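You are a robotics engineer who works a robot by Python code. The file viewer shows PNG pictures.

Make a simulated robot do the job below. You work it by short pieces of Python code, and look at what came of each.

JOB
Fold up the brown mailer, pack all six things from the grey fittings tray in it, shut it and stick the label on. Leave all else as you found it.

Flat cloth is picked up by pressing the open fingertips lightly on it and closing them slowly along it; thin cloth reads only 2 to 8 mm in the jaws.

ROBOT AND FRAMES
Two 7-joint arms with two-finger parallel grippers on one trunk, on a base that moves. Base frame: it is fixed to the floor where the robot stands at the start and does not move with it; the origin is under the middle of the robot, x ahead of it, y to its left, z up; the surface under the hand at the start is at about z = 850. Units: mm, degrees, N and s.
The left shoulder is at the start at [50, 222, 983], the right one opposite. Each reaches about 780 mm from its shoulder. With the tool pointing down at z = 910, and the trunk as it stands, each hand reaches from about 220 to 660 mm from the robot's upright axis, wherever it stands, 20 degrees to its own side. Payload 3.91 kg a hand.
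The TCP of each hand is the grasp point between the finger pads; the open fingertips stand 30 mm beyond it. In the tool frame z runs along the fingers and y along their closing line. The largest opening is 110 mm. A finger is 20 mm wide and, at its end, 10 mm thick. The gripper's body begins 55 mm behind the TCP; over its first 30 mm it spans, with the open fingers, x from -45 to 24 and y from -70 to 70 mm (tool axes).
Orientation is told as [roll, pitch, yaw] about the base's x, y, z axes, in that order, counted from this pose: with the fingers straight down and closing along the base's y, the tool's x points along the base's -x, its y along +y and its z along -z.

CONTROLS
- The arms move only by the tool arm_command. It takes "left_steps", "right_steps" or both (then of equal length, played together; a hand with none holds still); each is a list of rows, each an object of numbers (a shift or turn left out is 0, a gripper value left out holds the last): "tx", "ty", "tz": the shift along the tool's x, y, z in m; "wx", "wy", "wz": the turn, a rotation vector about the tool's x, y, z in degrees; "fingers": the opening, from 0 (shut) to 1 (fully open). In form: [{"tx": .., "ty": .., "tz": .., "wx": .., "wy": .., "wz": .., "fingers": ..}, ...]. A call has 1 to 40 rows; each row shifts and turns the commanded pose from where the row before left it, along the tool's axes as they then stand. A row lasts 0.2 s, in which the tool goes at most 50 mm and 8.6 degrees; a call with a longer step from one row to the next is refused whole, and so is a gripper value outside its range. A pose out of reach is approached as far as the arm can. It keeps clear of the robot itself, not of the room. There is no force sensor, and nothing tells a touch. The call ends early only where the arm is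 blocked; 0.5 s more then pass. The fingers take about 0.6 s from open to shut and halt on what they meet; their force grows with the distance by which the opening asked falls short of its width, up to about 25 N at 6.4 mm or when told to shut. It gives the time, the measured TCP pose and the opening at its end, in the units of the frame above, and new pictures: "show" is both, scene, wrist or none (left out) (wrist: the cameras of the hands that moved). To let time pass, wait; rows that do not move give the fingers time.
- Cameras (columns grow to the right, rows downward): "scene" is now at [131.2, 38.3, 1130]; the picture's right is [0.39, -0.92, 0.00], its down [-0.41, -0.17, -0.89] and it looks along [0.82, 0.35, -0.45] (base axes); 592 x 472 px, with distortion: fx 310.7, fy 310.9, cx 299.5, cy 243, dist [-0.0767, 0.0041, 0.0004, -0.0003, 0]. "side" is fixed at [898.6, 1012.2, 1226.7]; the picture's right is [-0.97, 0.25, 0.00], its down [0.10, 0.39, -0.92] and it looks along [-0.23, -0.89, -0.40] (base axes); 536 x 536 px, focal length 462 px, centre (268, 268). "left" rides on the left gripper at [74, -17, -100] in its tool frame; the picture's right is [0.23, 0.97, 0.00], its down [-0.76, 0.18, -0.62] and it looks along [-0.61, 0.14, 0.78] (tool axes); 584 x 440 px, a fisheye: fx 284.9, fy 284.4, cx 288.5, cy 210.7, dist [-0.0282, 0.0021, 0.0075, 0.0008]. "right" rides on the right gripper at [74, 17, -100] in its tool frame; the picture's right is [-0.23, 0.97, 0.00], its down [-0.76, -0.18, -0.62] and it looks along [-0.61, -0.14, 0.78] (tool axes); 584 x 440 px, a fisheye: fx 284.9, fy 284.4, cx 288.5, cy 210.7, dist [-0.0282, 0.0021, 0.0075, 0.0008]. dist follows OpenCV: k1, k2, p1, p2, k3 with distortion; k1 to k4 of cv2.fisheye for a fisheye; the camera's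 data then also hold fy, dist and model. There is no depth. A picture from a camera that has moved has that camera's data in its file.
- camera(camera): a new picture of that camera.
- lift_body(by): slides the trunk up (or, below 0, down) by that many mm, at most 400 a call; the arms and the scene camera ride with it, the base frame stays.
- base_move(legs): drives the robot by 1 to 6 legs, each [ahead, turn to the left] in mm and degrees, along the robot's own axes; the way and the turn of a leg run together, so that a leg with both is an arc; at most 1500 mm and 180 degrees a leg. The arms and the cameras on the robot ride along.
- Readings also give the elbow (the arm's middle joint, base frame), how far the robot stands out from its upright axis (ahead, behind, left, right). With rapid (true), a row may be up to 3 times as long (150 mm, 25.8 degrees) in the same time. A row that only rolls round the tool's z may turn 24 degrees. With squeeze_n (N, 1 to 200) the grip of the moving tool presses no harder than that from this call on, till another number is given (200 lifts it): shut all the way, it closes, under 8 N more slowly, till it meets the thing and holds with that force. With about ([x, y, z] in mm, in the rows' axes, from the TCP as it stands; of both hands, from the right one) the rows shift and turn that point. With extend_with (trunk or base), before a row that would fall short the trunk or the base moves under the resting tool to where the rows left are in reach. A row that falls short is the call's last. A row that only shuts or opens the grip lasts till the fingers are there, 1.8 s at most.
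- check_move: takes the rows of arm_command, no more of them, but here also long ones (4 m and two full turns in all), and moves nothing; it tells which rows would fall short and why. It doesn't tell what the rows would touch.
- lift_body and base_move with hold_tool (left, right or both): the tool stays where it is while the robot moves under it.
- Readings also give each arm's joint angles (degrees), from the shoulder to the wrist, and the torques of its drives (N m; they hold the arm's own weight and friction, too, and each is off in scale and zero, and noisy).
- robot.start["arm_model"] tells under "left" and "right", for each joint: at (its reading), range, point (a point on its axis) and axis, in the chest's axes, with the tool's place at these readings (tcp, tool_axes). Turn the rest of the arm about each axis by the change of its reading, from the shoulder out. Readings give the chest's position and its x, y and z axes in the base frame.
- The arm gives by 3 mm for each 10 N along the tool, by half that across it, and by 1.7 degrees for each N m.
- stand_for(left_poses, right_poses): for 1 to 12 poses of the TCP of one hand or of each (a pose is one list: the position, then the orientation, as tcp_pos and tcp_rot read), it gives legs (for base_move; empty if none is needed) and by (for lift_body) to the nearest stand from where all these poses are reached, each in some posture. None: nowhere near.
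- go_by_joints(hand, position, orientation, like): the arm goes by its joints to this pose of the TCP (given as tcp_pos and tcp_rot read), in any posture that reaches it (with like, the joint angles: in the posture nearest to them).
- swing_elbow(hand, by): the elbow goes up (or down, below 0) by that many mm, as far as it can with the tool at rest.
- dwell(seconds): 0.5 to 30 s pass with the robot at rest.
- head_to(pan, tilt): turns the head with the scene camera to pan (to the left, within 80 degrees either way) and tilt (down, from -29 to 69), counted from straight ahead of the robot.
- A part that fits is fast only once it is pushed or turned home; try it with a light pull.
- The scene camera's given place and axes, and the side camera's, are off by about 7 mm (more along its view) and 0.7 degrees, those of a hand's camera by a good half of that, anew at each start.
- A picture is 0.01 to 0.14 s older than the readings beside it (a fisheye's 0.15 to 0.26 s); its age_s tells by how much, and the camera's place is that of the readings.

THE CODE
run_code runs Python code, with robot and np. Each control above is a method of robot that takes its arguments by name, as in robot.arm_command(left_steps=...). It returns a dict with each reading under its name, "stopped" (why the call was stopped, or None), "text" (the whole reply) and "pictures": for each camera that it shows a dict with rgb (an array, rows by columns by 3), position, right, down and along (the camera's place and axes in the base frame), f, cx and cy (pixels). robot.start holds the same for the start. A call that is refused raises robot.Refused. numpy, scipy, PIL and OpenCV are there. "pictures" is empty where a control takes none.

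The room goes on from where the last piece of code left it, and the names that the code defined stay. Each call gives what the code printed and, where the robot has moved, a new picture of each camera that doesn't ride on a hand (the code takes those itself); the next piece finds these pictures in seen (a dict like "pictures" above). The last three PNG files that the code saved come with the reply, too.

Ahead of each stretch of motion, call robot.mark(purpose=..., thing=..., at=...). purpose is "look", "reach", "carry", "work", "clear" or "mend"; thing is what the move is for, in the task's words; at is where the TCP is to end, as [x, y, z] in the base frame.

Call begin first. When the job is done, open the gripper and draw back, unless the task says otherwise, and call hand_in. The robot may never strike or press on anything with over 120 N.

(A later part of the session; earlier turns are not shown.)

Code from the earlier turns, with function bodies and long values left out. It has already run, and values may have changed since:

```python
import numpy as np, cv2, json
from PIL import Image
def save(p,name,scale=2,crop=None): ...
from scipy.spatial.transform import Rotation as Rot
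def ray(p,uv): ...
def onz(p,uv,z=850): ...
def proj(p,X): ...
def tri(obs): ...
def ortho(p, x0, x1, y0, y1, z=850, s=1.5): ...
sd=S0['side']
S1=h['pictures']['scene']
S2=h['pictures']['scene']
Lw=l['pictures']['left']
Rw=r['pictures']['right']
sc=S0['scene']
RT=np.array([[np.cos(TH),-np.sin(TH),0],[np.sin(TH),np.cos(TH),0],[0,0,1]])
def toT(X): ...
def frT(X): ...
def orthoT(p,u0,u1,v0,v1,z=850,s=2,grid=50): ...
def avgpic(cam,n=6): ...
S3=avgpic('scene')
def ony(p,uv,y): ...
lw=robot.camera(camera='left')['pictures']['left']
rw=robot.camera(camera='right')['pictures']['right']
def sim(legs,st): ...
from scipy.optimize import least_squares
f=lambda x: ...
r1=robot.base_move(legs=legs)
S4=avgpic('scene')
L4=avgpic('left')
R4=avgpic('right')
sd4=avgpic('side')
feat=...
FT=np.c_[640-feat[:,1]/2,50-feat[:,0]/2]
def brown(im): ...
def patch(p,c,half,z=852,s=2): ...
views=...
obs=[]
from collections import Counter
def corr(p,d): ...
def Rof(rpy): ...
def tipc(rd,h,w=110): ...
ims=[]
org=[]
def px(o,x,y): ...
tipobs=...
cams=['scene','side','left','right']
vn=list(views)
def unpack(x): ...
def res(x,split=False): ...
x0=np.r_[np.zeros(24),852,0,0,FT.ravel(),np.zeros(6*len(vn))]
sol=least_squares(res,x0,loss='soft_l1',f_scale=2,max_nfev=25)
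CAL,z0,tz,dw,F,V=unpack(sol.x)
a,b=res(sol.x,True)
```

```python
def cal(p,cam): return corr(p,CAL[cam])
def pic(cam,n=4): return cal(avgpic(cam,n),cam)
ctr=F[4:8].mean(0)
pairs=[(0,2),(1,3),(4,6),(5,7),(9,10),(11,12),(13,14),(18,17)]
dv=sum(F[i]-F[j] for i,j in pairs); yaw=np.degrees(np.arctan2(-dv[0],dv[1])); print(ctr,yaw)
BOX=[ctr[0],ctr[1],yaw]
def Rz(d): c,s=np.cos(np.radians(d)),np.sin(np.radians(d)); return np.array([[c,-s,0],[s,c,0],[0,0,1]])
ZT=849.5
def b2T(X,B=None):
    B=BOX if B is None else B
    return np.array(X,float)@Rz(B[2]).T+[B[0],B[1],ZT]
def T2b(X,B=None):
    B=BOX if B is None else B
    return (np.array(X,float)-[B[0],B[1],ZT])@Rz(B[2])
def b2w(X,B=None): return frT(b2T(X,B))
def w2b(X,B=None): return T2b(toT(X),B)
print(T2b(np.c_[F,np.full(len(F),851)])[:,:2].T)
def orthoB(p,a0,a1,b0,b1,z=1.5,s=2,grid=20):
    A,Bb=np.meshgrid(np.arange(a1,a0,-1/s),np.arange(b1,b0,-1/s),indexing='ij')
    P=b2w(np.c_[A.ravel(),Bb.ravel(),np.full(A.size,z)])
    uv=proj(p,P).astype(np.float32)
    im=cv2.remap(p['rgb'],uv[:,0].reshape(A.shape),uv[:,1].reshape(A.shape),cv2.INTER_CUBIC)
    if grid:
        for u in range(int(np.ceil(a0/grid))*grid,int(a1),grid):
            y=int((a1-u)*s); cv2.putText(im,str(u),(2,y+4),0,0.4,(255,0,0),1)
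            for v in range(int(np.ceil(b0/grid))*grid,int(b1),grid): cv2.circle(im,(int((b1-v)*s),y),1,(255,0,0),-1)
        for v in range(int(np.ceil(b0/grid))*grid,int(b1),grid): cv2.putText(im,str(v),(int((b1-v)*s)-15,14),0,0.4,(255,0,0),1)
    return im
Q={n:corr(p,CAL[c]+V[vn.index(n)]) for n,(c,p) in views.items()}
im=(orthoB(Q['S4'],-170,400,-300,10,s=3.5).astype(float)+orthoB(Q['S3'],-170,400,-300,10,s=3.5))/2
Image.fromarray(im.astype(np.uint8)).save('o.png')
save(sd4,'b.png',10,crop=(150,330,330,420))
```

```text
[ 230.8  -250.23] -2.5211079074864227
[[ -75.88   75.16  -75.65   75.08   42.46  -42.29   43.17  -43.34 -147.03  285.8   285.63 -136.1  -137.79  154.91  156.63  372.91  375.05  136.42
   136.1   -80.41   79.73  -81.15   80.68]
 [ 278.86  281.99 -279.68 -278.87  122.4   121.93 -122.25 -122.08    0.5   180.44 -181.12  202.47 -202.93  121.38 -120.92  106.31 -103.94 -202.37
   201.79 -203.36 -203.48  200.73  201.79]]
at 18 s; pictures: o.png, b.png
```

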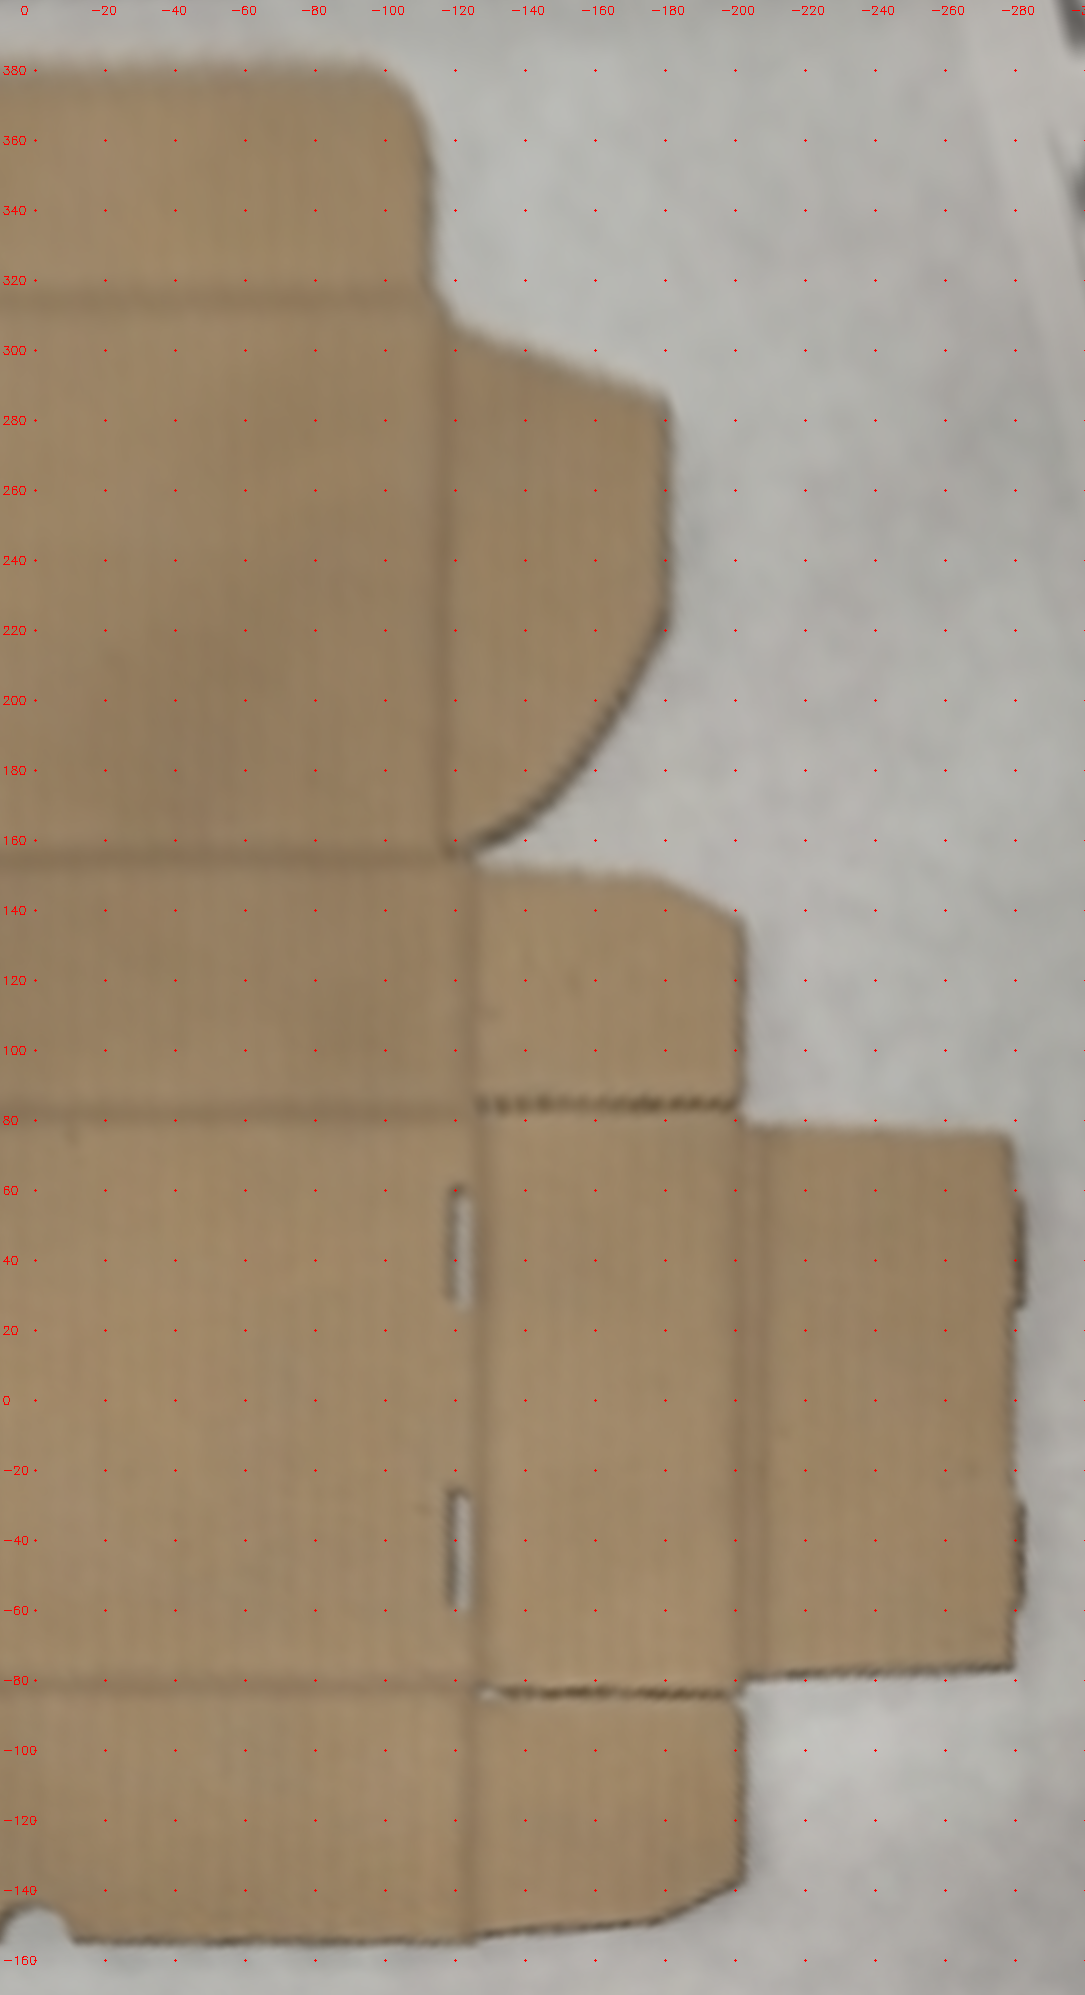

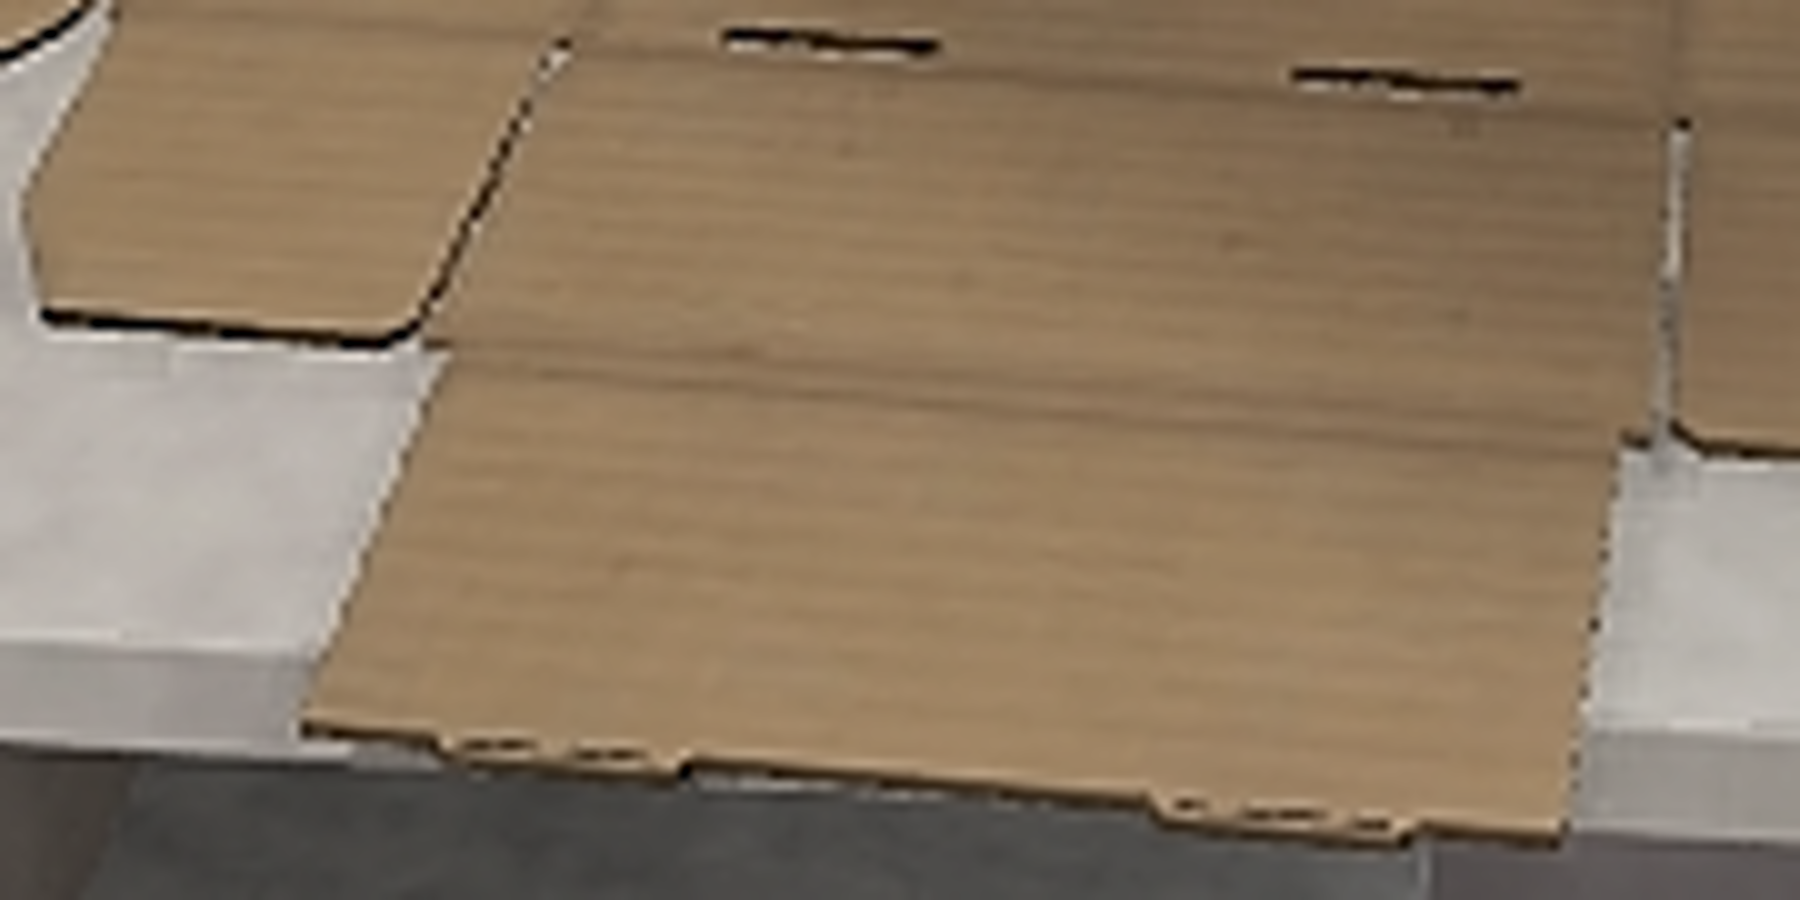

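```python
from scipy.spatial.transform import Slerp
def unit(v): v=np.array(v,float); return v/np.linalg.norm(v)
def Rax(ax,deg): return Rot.from_rotvec(unit(ax)*np.radians(deg)).as_matrix()
def tool(z,y):
    z=unit(z); y=np.array(y,float); y=unit(y-z*(y@z)); return np.array([np.cross(y,z),y,z]).T
DOWN=np.diag([-1.,1,-1])
ST={'rd':r1}
def pose(h,rd=None):
    rd=rd or ST['rd']; return toT(rd[h+'_tcp_pos']),RT.T@Rof(rd[h+'_tcp_rot'])
# ---- blank model
def H(p,ax,deg):
    R=Rax(ax,deg); M=np.eye(4); M[:3,:3]=R; M[:3,3]=np.array(p)-R@np.array(p); return M
ANG0=dict(F=0,K=0,L=0,T=0,Wl=0,Wr=0,Fl=0,Fr=0,Kl=0,Kr=0,Sl=0,Sr=0,Il=0,Ir=0)
def panels(A):
    A={**ANG0,**A}; zc=1.0; out={}
    def add(n,M,poly): P=np.c_[np.array(poly,float),np.full(len(poly),zc),np.ones(len(poly))]; out[n]=(P@M.T)[:,:3]
    add('B',np.eye(4),[(-82.3,-128),(82.3,-128),(82.3,128),(-82.3,128)])
    MF=H((-82.3,0,zc),(0,1,0),A['F']); MK=H((82.3,0,zc),(0,-1,0),A['K']); ML=MK@H((155,0,zc),(0,-1,0),A['L']); MT=ML@H((314.5,0,zc),(0,-1,0),A['T'])
    add('F',MF,[(-82.3,-125.5),(-82.3,125.5),(-155,125.5),(-155,10),(-146,5),(-146,-5),(-155,-10),(-155,-125.5)])
    add('K',MK,[(82.3,-125.5),(82.3,125.5),(155,125.5),(155,-125.5)])
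    add('L',ML,[(155,-117),(155,117),(314.5,117),(314.5,-117)])
    add('T',MT,[(314.5,-113),(314.5,113),(360,113),(374,107),(381,95),(381,-95),(374,-107),(360,-113)])
    for s,n in((1,'l'),(-1,'r')):
        ear=[(85,125.5),(85,198),(89,202.5),(137,202.5),(149,179),(152,125.5)]
        add('F'+n,MF@H((0,s*125.5,zc),(s,0,0),A['F'+n]),[(-a,s*b) for a,b in ear])
        add('K'+n,MK@H((0,s*125.5,zc),(s,0,0),A['K'+n]),[(a,s*b) for a,b in ear])
        add('W'+n,ML@H((0,s*117,zc),(s,0,0),A['W'+n]),[(a,s*b) for a,b in[(157,117),(159,128),(166,141),(180,154),(200,168),(221,181),(286,181),(307,117)]])
        MS=H((0,s*128,zc),(s,0,0),A['S'+n]); M1=MS@H((0,s*201.5,zc),(s,0,0),A['I'+n]/2); M2=M1@H((0,s*208,zc),(s,0,0),A['I'+n]/2)
        add('S'+n,MS,[(-82.5,s*128),(82.5,s*128),(82.5,s*201.5),(-82.5,s*201.5)])
        add('R'+n,M1,[(-79,s*201.5),(79,s*201.5),(79,s*208),(-79,s*208)])
        add('I'+n,M2,[(a,s*b) for a,b in[(-79,208),(79,208),(76,279.5),(58,279.5),(58,282.5),(27,282.5),(27,279.5),(-27,279.5),(-27,282.5),(-58,282.5),(-58,279.5),(-76,279.5)]])
    return out
def samp(P,d=4):
    pts=[]
    for i in range(len(P)):
        a,b=P[i],P[(i+1)%len(P)]; n=max(2,int(np.linalg.norm(b-a)/2)); pts.append(a+(b-a)*np.linspace(0,1,n)[:,None])
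    E=np.vstack(pts); c=P.mean(0); R=np.linalg.norm(P-c,axis=1).max()
    return np.vstack([c+(E[::2]-c)*t for t in np.linspace(0.05,0.95,max(2,int(R/d)))]+[E])
def gboxes(h,w):
    sy=-1 if h=='left' else 1; B={}
    for s,n in((1,'+'),(-1,'-')):
        B['tip'+n]=((0,s*(w/2+5.5),15),(10,5.5,15)); B['fin'+n]=((0,s*(w/2+8.5),-27.5),(11,8.5,27.5))
    B['body']=((-10,0,-85),(35,73,30)); B['neck']=((0,0,-140),(42,42,25)); B['wrist']=((0,0,-195),(50,50,40)); B['cam']=((84,sy*19,-113),(26,24,26)); B['brk']=((45,sy*10,-135),(35,14,12))
    return B
def gdist(h,P,R,w,X):
    Y=(X-P)@R; out={}
    for n,(c,e) in gboxes(h,w).items():
        q=np.abs(Y-c)-e; out[n]=(np.linalg.norm(np.maximum(q,0),axis=1)+np.minimum(q.max(1),0)).min()
    return out
def gpts(h,P,R,w,only=None):
    pts=[]
    g=np.array([[i,j,k] for i in(-1,-.5,0,.5,1) for j in(-1,-.5,0,.5,1) for k in(-1,0,1)])
    for n,(c,e) in gboxes(h,w).items():
        if only is None or n in only: pts.append(np.array(c)+g*e)
    return np.vstack(pts)@R.T+P
def clash(h,P,R,w,A,lim=8,B=None):
    o=[]
    for n,Q in panels(A).items():
        d=gdist(h,P,R,w,b2T(samp(Q),B)); k=min(d,key=d.get)
        if d[k]<lim: o.append(f'{n}/{k}:{d[k]:.0f}')
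    return o
def overlay(p,A,name,scale=2.5,crop=None,B=None,extra=None):
    im=cv2.resize(p['rgb'],None,fx=scale,fy=scale,interpolation=cv2.INTER_CUBIC)
    for n,Q in (panels(A).items() if A is not None else []):
        E=np.vstack([Q[i]+(Q[(i+1)%len(Q)]-Q[i])*np.linspace(0,1,8)[:,None] for i in range(len(Q))])
        W=b2w(E,B)
        if (((W-p['position'])@p['along'])<5).any(): continue
        cv2.polylines(im,[((proj(p,W)+.5)*scale*16-8).astype(np.int32)],True,(0,255,255),1,cv2.LINE_AA,4)
    if extra is not None:
        for q in (proj(p,frT(extra))+.5)*scale: cv2.circle(im,tuple(q.astype(int)),2,(255,0,0),-1)
    if crop: im=im[int(crop[1]*scale):int(crop[3]*scale),int(crop[0]*scale):int(crop[2]*scale)]
    if name: Image.fromarray(im).save(name)
    return im
# ---- arm model
AM=robot.start['arm_model']
def chest(rd=None):
    rd=rd or ST['rd']; return toT(rd['chest position']),RT.T@np.array(rd['chest axes']).T
def fk(h,q,ch=None):
    m=AM[h]; M=np.eye(4); pts=[];axs=[]
    for i in range(7):
        pts.append(M[:3,:3]@m['point'][i]+M[:3,3]); axs.append(M[:3,:3]@m['axis'][i])
        M=M@H(m['point'][i],m['axis'][i],q[i]-m['at'][i])
    cp,cR=ch or chest()
    return cR@(M[:3,:3]@m['tcp']+M[:3,3])+cp,cR@M[:3,:3]@np.array(m['tool_axes']).T,np.array(pts)@cR.T+cp,np.array(axs)@cR.T
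def ik(h,P,R,q0,ch=None,n=40):
    q=np.array(q0,float); rg=np.array(AM[h]['range'])+[2,-2]; mid=rg.mean(1); half=(rg[:,1]-rg[:,0])/2
    for it in range(n):
        p,r,pts,axs=fk(h,q,ch)
        e=np.r_[P-p,200*Rot.from_matrix(R@r.T).as_rotvec()]
        if np.linalg.norm(e)<0.3 and it>1: break
        J=np.vstack([np.cross(axs,p-pts).T,200*axs.T])
        x=(q-mid)/half; Wt=1/(1+30*np.abs(x)**12)
        Ji=(Wt[:,None]*J.T)@np.linalg.inv((J*Wt)@J.T+20*np.eye(6))
        g=-0.08*np.sign(x)*np.abs(x)**9*(it<3)
        dq=Ji@e+(np.eye(7)-Ji@J)@g
        dq*=min(1,0.25/np.abs(dq).max()); q=np.clip(q+np.degrees(dq),rg[:,0],rg[:,1])
    return q,np.linalg.norm(e),pts
cu=np.linspace(0,1,16); CARD=np.array([[61+150*t,v,861+259*t] for t in cu for v in np.arange(-1080,-650,15)]+[[61+150*t,-656,861+259*t] for t in cu])
def segd(a,b,X):
    t=np.clip((X-a)@(b-a)/((b-a)@(b-a)),0,1); return np.linalg.norm(X-a-t[:,None]*(b-a),axis=1).min()
def armcard(pts): return min(segd(pts[1],pts[3],CARD),segd(pts[3],pts[5],CARD))
# ---- paths: a key is (P,R,w); a path is a list of keys, one per row
CMD={h:(*pose(h),110.) for h in('left','right')}
def lerp(a,b,t):
    return (a[0]+(b[0]-a[0])*t,Rot.from_rotvec(Rot.from_matrix(b[1]@a[1].T).as_rotvec()*t).as_matrix()@a[1],a[2]+(b[2]-a[2])*t)
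def cost(a,b,v,om): return max(np.linalg.norm(b[0]-a[0])/v,np.degrees(Rot.from_matrix(b[1]@a[1].T).magnitude())/om,abs(b[2]-a[2])/36,1e-6)
def path(start,keys,v=40,om=7.5,n=None,blend=0,ease=True):
    K=[start]+[(np.array(k[0],float),k[1],float(k[2])) for k in keys]
    for it in range(blend):
        N=[K[0]]
        for i in range(len(K)-1):
            if i>0:N.append(lerp(K[i],K[i+1],.25))
            if i<len(K)-2:N.append(lerp(K[i],K[i+1],.75))
        K=N+[K[-1]]
    c=np.r_[0,np.cumsum([cost(K[i],K[i+1],v,om) for i in range(len(K)-1)])]
    m=n or max(1,int(np.ceil(c[-1]+(1 if ease and c[-1]>1.5 else 0))))
    wv=np.ones(m)
    if ease and m>2: wv[0]=wv[-1]=.5
    out=[]
    for s in np.cumsum(wv)/wv.sum()*c[-1]:
        i=min(np.searchsorted(c,s-1e-9)-1,len(K)-2); i=max(i,0); out.append(lerp(K[i],K[i+1],min(1,(s-c[i])/(c[i+1]-c[i]))))
    return out
def rows(start,pth):
    out=[];a=start
    for b in pth:
        t=a[1].T@(b[0]-a[0])/1000; w=np.degrees(Rot.from_matrix(a[1].T@b[1]).as_rotvec())
        r=dict(tx=t[0],ty=t[1],tz=t[2],wx=w[0],wy=w[1],wz=w[2]); r={k:round(float(x),6) for k,x in r.items()}
        if abs(b[2]-a[2])>1e-6: r['fingers']=float(np.clip(b[2]/110,0,1))
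        out.append(r); a=b
    return out
def report():
    rd=ST['rd']
    for h in('left','right'):
        P,R=pose(h); e=np.degrees(Rot.from_matrix(R@CMD[h][1].T).as_rotvec())
        pts=fk(h,rd[h+'_joint angles'])[2]
        print(h,'P',P.round(1),'err',(P-CMD[h][0]).round(1),e.round(1),'w',rd[h+'_grip_width'],'q',np.round(rd[h+'_joint angles']),'elb',toT(rd[h+'_elbow']).round(),'card',round(armcard(pts)),'tq',rd[h+'_joint torques'])
    print('t',rd['clock'],'chest',chest()[0].round(1),'stopped',rd['stopped'])
def go(left=None,right=None,quiet=False,**kw):
    P={h:list(p) for h,p in(('left',left),('right',right)) if p}
    n=max(len(p) for p in P.values())
    for h in P: P[h]+=[P[h][-1]]*(n-len(P[h]))
    for i in range(0,n,40):
        rd=robot.arm_command(**{h+'_steps':rows(CMD[h],P[h][i:i+40]) for h in P},**kw); ST['rd']=rd
        for h in P: CMD[h]=P[h][i:i+40][-1]
        if rd['stopped']:
            print('STOPPED',rd['text']); break
    if not quiet: report()
    return rd
def chk(left=None,right=None):
    P={h:list(p) for h,p in(('left',left),('right',right)) if p}
    n=max(len(p) for p in P.values())
    for h in P: P[h]+=[P[h][-1]]*(n-len(P[h]))
    if n>40:
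        idx=np.round(np.linspace(0,n-1,40)).astype(int); P={h:[p[i] for i in idx] for h,p in P.items()}
    return robot.check_move(**{h+'_steps':rows(CMD[h],P[h]) for h in P})['text']
def pre(h,pth,every=4,q=None,ch=None):
    q=ST['rd'][h+'_joint angles'] if q is None else q
    for i,k in enumerate(pth):
        q,e,pts=ik(h,k[0],k[1],q,ch)
        if i%every==0 or i==len(pth)-1 or e>2: print(i,k[0].round(),'q',q.round(),'e',round(e,1),'elb',pts[3].round(),'card',round(armcard(pts)))
    return q
def mark(purpose,thing,P): robot.mark(purpose=purpose,thing=thing,at=[round(float(x),1) for x in frT(P)])
np.set_printoptions(precision=1,linewidth=200)
for h in('left','right'): print(fk(h,r1[h+'_joint angles'])[0],pose(h)[0])
overlay(cal(S4,'scene'),{},'o.png',3,crop=(100,100,500,400))
```

```text
[  80.  -185.4 1250.1] [  80.1 -183.6 1252.2]
[ 195.4 -445.2 1244.4] [ 195.4 -445.2 1245.2]
at 18 s; pictures: o.png
```

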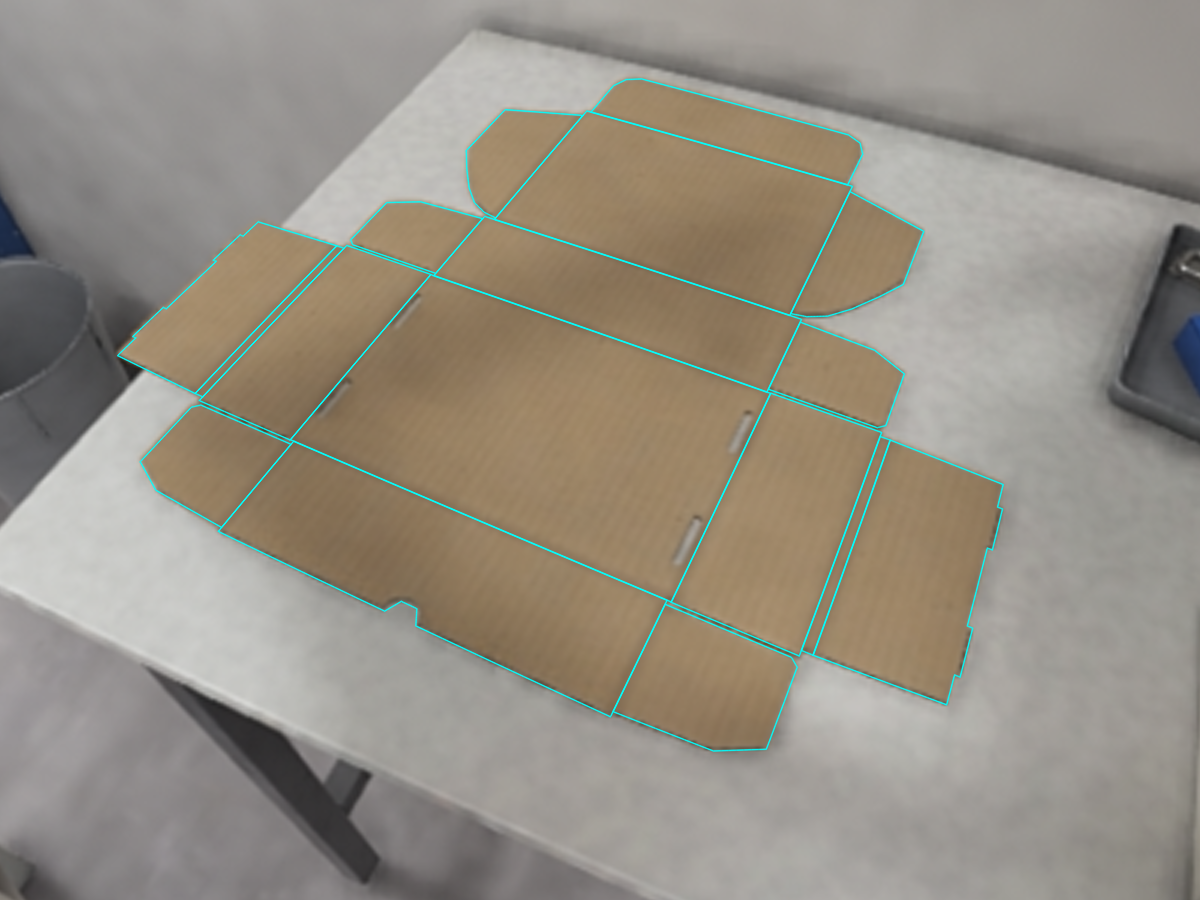

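```python
def key(tip,R,w,loc=(0,0,30),B=None):
    # put the tool point loc at box-frame point tip; R is in box frame
    B=BOX if B is None else B
    RR=Rz(B[2])@R; return (b2T(tip,B)-RR@np.array(loc,float),RR,float(w))
BN=[135,-300,0.]
Rh=Rax((0,1,0),-22)@DOWN; print(Rh[:,2])
HOLD=lambda z,B=None:key((-45,-50,z),Rh,110,(10,0,30),B)
pr=path(CMD['right'],[HOLD(90),HOLD(10)],blend=2)
pr2=path(pr[-1],[HOLD(0,BN)])
pre('right',pr+pr2)
Rw0=Rax((1,0,0),-3)@DOWN; print(Rw0[:,2])
WK=lambda b,z,B=BN:key((240,b,z),Rw0,110,(0,55,30),B)
pl=path(CMD['left'],[WK(195,140),WK(195,40)],blend=2)
pre('left',pl+path(pl[-1],[WK(181,0)]))
print(chk(right=pr+pr2)); print(chk(left=pl+path(pl[-1],[WK(181,0)])))
```

```text
[ 0.4  0.  -0.9]
0 [ 195. -436. 1228.] q [ 116.    7.  -82.   79.  -68.  105. -103.] e 0.0 elb [ 113. -702. 1335.] card 236
4 [ 188. -363. 1091.] q [104.  -3. -90.  87. -88.  90. -88.] e 0.0 elb [ 133. -650. 1273.] card 172
8 [ 182. -301.  949.] q [  84.  -16.  -99.   78. -115.   85.  -79.] e 0.2 elb [ 123. -583. 1171.] card 125
12 [ 135. -324.  886.] q [  72.  -12. -102.   88. -128.   88.  -72.] e 0.0 elb [ 116. -602. 1110.] card 94
14 [  88. -350.  881.] q [  73.  -10. -106.  100. -129.   90.  -63.] e 0.0 elb [ 120. -614. 1110.] card 85
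[ 0.  -0.1 -1. ]
0 [  95. -182. 1240.] q [  -7.  125.   38.  115.  -46.   97. -138.] e 0.0 elb [-129.   -7. 1379.] card 548
4 [ 217. -172. 1146.] q [ -39.  128.   47.  100.  -60.   85. -145.] e 0.0 elb [ -31.  -19. 1346.] card 534
8 [ 333. -162. 1044.] q [ -63.  144.   46.   70.  -56.   73. -161.] e 0.0 elb [  63.  -77. 1303.] card 530
9 [ 358. -160. 1015.] q [ -64.  145.   42.   61.  -51.   70. -167.] e 44.3 elb [  69.  -82. 1299.] card 548
10 [ 374. -158.  980.] q [ -64.  145.   38.   56.  -46.   66. -170.] e 96.1 elb [  69.  -81. 1298.] card 548
11 [ 375. -158.  942.] q [ -64.  145.   35.   56.  -44.   61. -170.] e 127.5 elb [  69.  -80. 1297.] card 548
12 [ 375. -158.  922.] q [ -64.  145.   34.   56.  -43.   59. -170.] e 144.4 elb [  69.  -80. 1297.] card 548
13 [ 375. -165.  902.] q [ -64.  145.   33.   57.  -42.   56. -170.] e 162.0 elb [  68.  -80. 1296.] card 548
14 [ 375. -172.  882.] q [ -64.  145.   32.   58.  -41.   53. -170.] e 180.4 elb [  68.  -79. 1296.] card 548
every row is in reach
left hand would fall short: row 10, 11, 12, 13, 14, 15 (row 10: joint 1, 2 at its end (1 is at the shoulder); short by 14.0 mm and 0.0 degrees; another posture of the arm reaches the last pose; with extend_with the robot looks for a place from which the rows are in reach)
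at 18 s; pictures: scene, side
```

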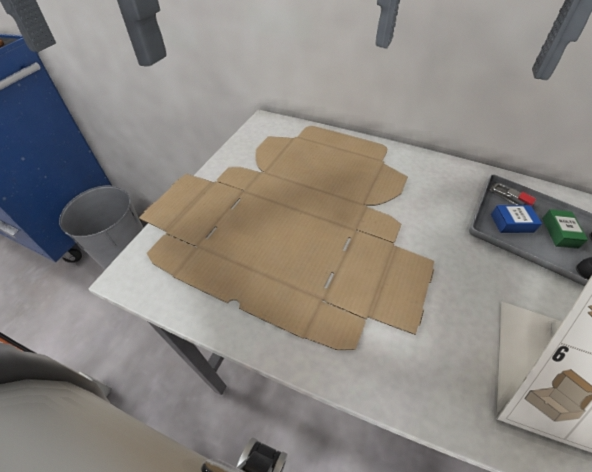

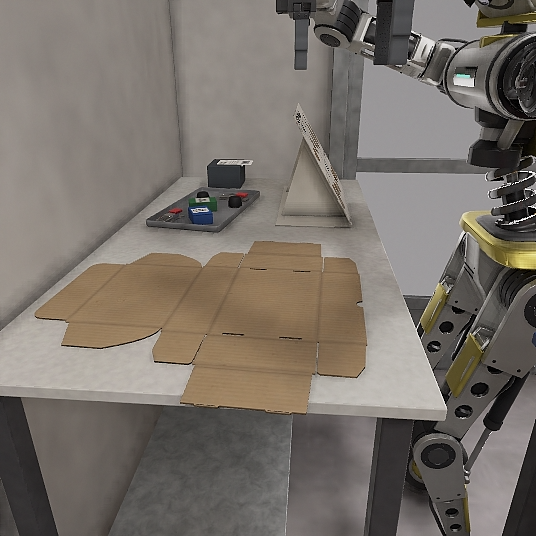

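```python
def multi(h,k,N=60,ch=None):
    rg=np.array(AM[h]['range']); out=[]; rs=np.random.RandomState(0)
    for i in range(N):
        q,e,pts=ik(h,k[0],k[1],rg[:,0]+(rg[:,1]-rg[:,0])*rs.uniform(.15,.85,7),ch,n=80)
        if e<1: out.append((np.minimum(q-rg[:,0],rg[:,1]-q).min(),q,pts[3],armcard(pts)))
    return sorted(out,key=lambda x:-x[0])
for o in multi('left',WK(195,60))[:14]: print(round(o[0]),o[1].round(),o[2].round())
```

```text
27 [ 76.  33. -75.  49.  79. -88.  14.] [  91.  -96. 1146.]
27 [  95.   31. -120.   49.  115.  -71.   12.] [ 102. -104. 1213.]
26 [ 74.  32. -70.  49.  75. -89.  14.] [  91.  -98. 1138.]
24 [ 73.  32. -66.  49.  72. -91.  13.] [  90. -100. 1132.]
18 [ 66.  28. -47.  49.  57. -97.  10.] [  90. -115. 1105.]
17 [ 65.  27. -44.  49.  54. -98.  10.] [  90. -118. 1102.]
16 [ 65.  27. -43.  49.  53. -99.   9.] [  90. -119. 1100.]
16 [ 64.  26. -40.  49.  50. -99.   9.] [  90. -123. 1096.]
13 [ 67. -10.  51.  49. 133. 101. 151.] [ 118. -275. 1099.]
13 [  66.   -8.   45.   49.  -42. -102.  -27.] [ 116. -269. 1092.]
13 [  62.   23.  -31.   49.   42. -102.    6.] [  91. -135. 1085.]
12 [ 96. -11. 125.  49.  65.  71. 147.] [ 135. -280. 1223.]
12 [  61.   22.  -28.   49.   39. -103.    5.] [  91. -139. 1082.]
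11 [  61.   21.  -26.   49.   37. -104.    4.] [  91. -142. 1080.]
at 18 s; pictures: none, as the robot has not moved
```

```python
mark('reach','brown mailer',HOLD(12)[0])
pr=path(CMD['right'],[HOLD(110),HOLD(45)],blend=2)
go(right=pr)
R5=pic('right'); overlay(R5,{},'r.png')
```

```text
left P [  80.6 -183.9 1252.2] err [ 0.5 -0.3  0. ] [0. 0. 0.] w 109.9 q [  -3.  125.   38.  116.  -44.   99. -137.] elb [-138.   -6. 1383.] card 548 tq [5.19, 8.17, 3.76, -2.78, 0.04, 0.03, -0.02]
right P [ 182.7 -297.6  925.3] err [ 1.   0.5 -0.8] [-0.3  0.3 -0.1] w 110.0 q [  88.  -19. -108.   76. -110.   78.  -76.] elb [ 119. -569. 1187.] card 140 tq [11.97, 0.09, 5.92, -0.45, -0.2, -0.13, 0.04]
t 20.9 chest [-206.9 -468.3 1201.1] stopped None
at 21 s; pictures: scene, side, r.png
```

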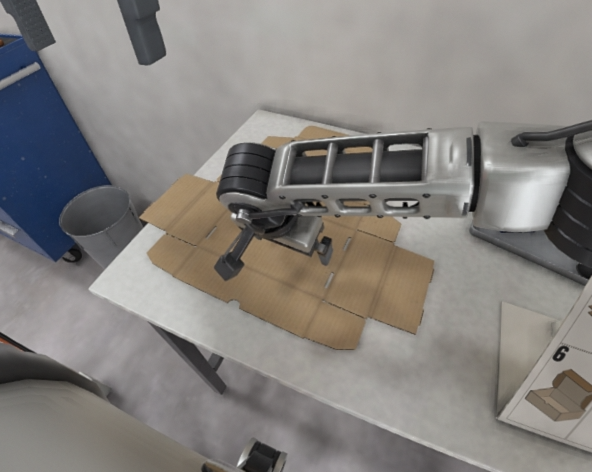

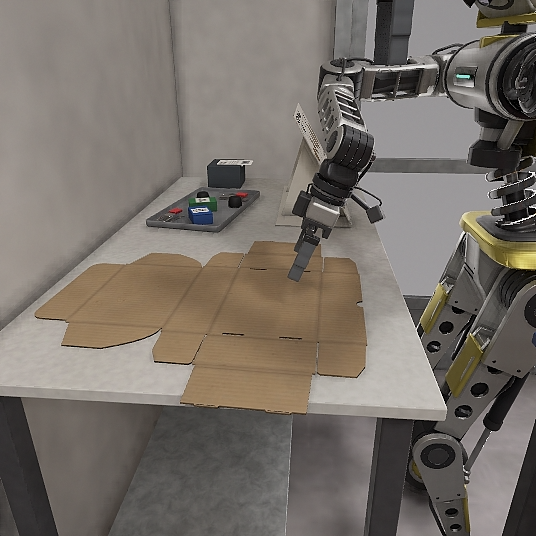

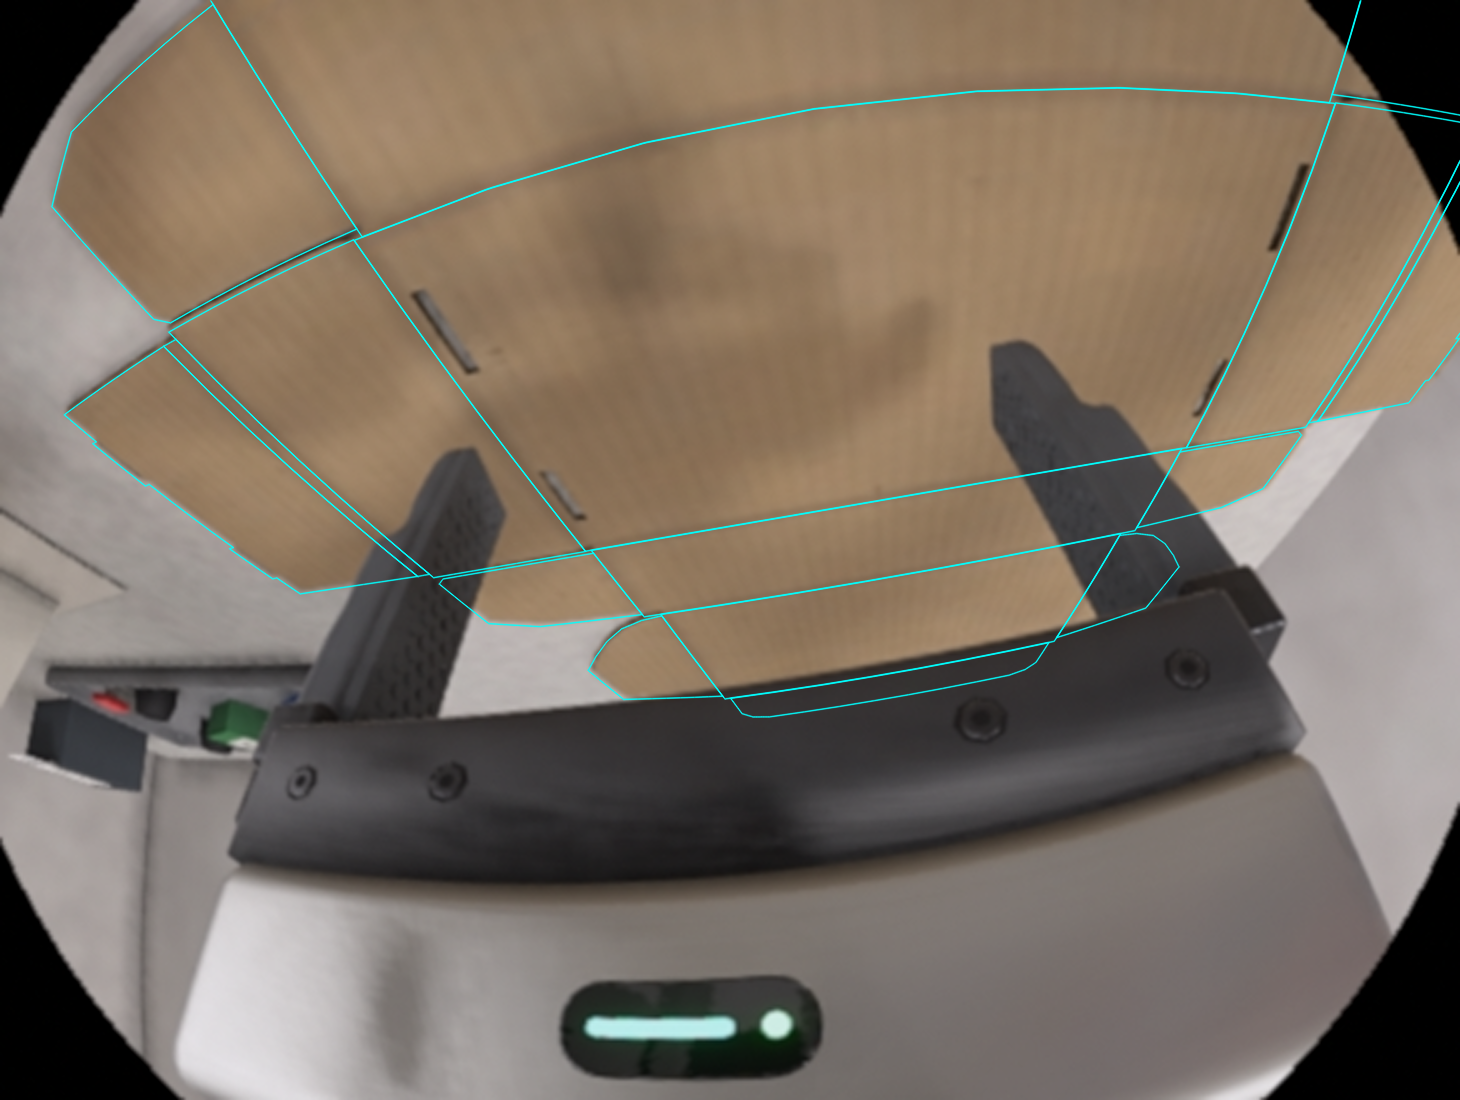

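```python
pr=path(CMD['right'],[HOLD(8)],v=25)+[HOLD(3),HOLD(-2.5)]
go(right=pr)
def tipb(h,loc):
    P,R=pose(h); return T2b(P+R@np.array(loc,float))
print(tipb('right',(10,60,30)),tipb('right',(10,-60,30)))
R6=pic('right'); overlay(R6,{},'r.png')
```

```text
left P [  80.1 -187.1 1252.5] err [-0.  -3.5  0.3] [ 0.  -0.1 -0. ] w 109.9 q [  -3.  125.   38.  116.  -44.   99. -137.] elb [-138.   -6. 1383.] card 548 tq [5.03, 8.35, 3.84, -2.71, 0.02, -0.02, -0.01]
right P [ 183.  -297.2  883.8] err [1.3 1.  5.2] [ 0.1 -0.2 -0. ] w 109.6 q [  83.  -20. -112.   72. -113.   74.  -75.] elb [ 116. -564. 1162.] card 139 tq [6.06, -1.01, 2.45, 0.01, 0.59, -0.68, 0.11]
t 22.1 chest [-207.6 -468.8 1201.3] stopped None
[-43.6  11.1   2.8] [ -43.7 -108.9    2.6]
at 22 s; pictures: scene, side, r.png
```

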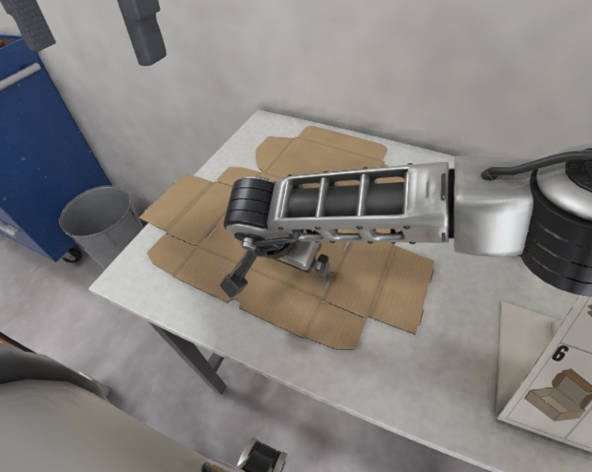

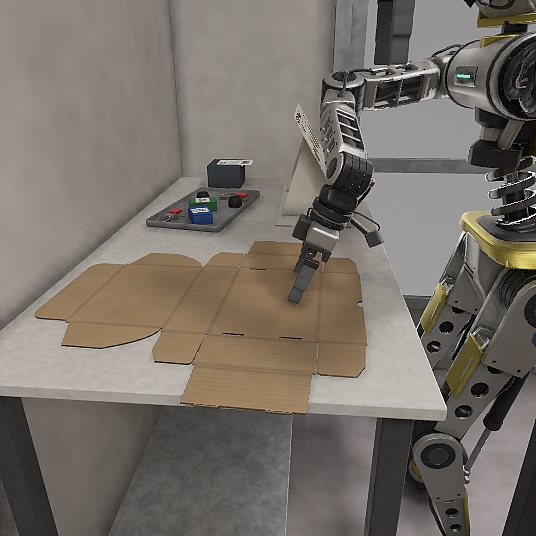

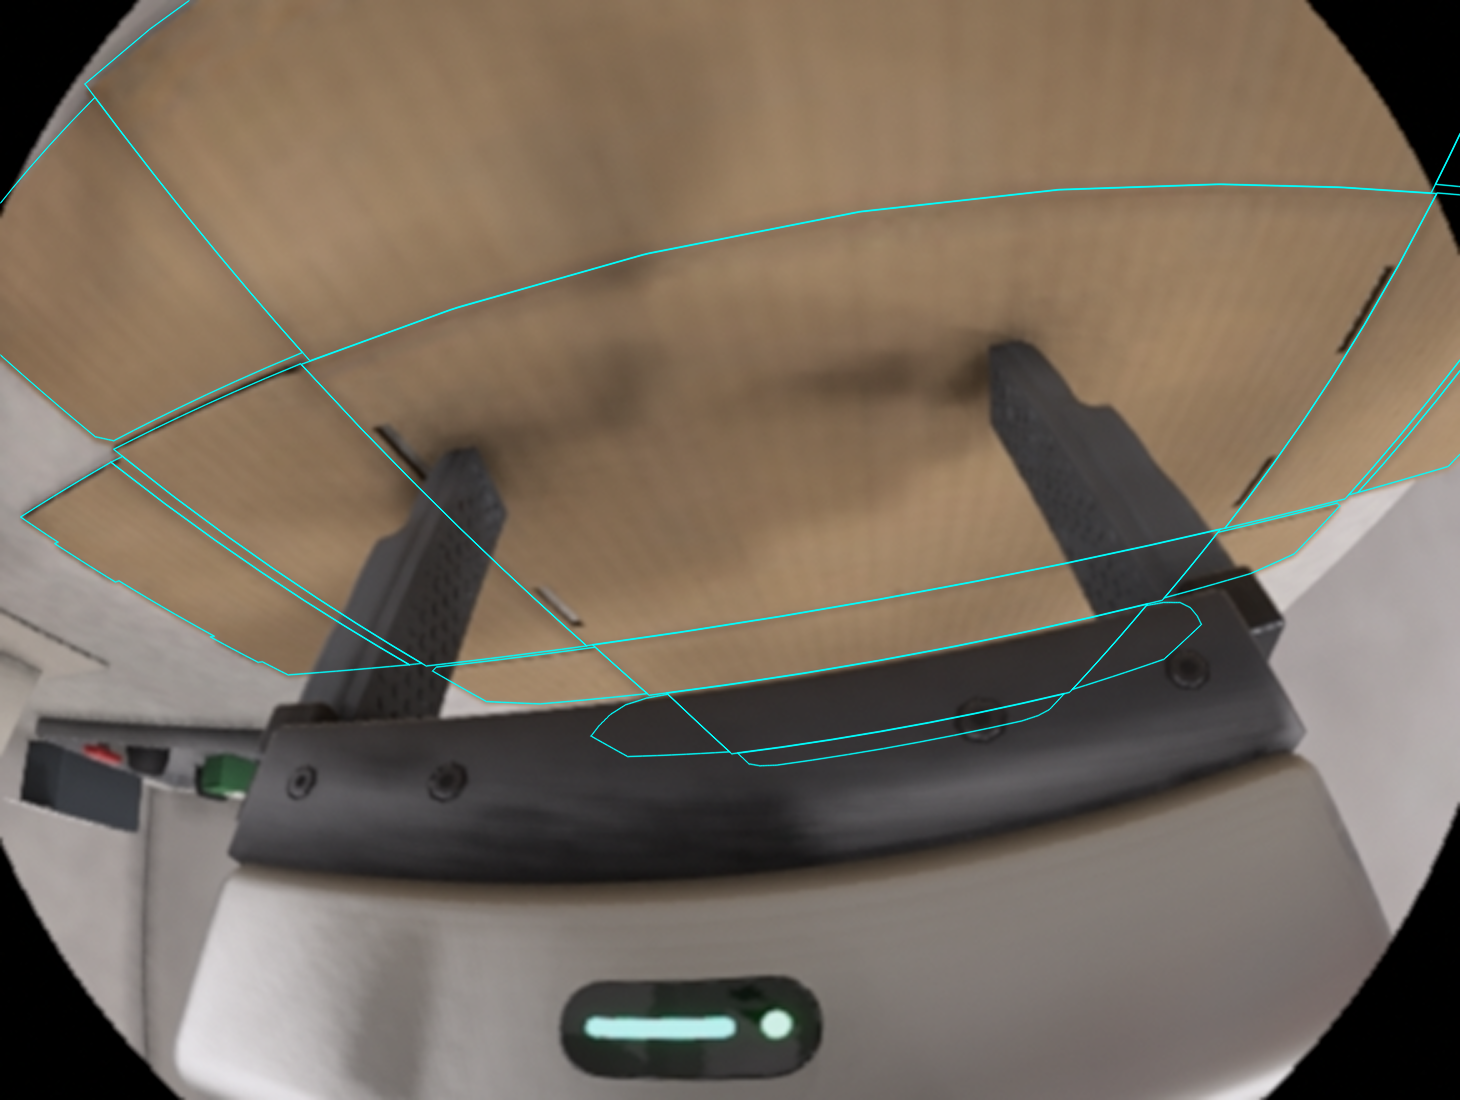

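```python
ZT=850.0
mark('carry','brown mailer',HOLD(-2,BN)[0])
pr=path(CMD['right'],[HOLD(-2,BN)],v=20)
go(right=pr)
BOX=list(BN)
R7=pic('right'); overlay(R7,{},'r.png'); overlay(pic('side'),{},'s.png',3,crop=(0,200,536,460))
```

```text
left P [  79.8 -186.2 1252.1] err [-0.2 -2.6 -0.1] [0. 0. 0.] w 109.9 q [  -3.  125.   38.  116.  -44.   99. -137.] elb [-138.   -6. 1383.] card 548 tq [5.26, 9.32, 3.76, -2.84, 0.04, 0.03, -0.04]
right P [  92.4 -348.1  884.1] err [4.4 1.9 4.5] [ 0.3 -0.7 -0.3] w 110.0 q [  86.  -15. -115.  100. -119.   79.  -55.] elb [ 126. -593. 1172.] card 117 tq [3.87, -0.22, 1.75, 2.52, 1.96, -0.75, -0.01]
t 24.0 chest [-207.2 -468.3 1201.1] stopped None
at 24 s; pictures: scene, side, r.png, s.png
```

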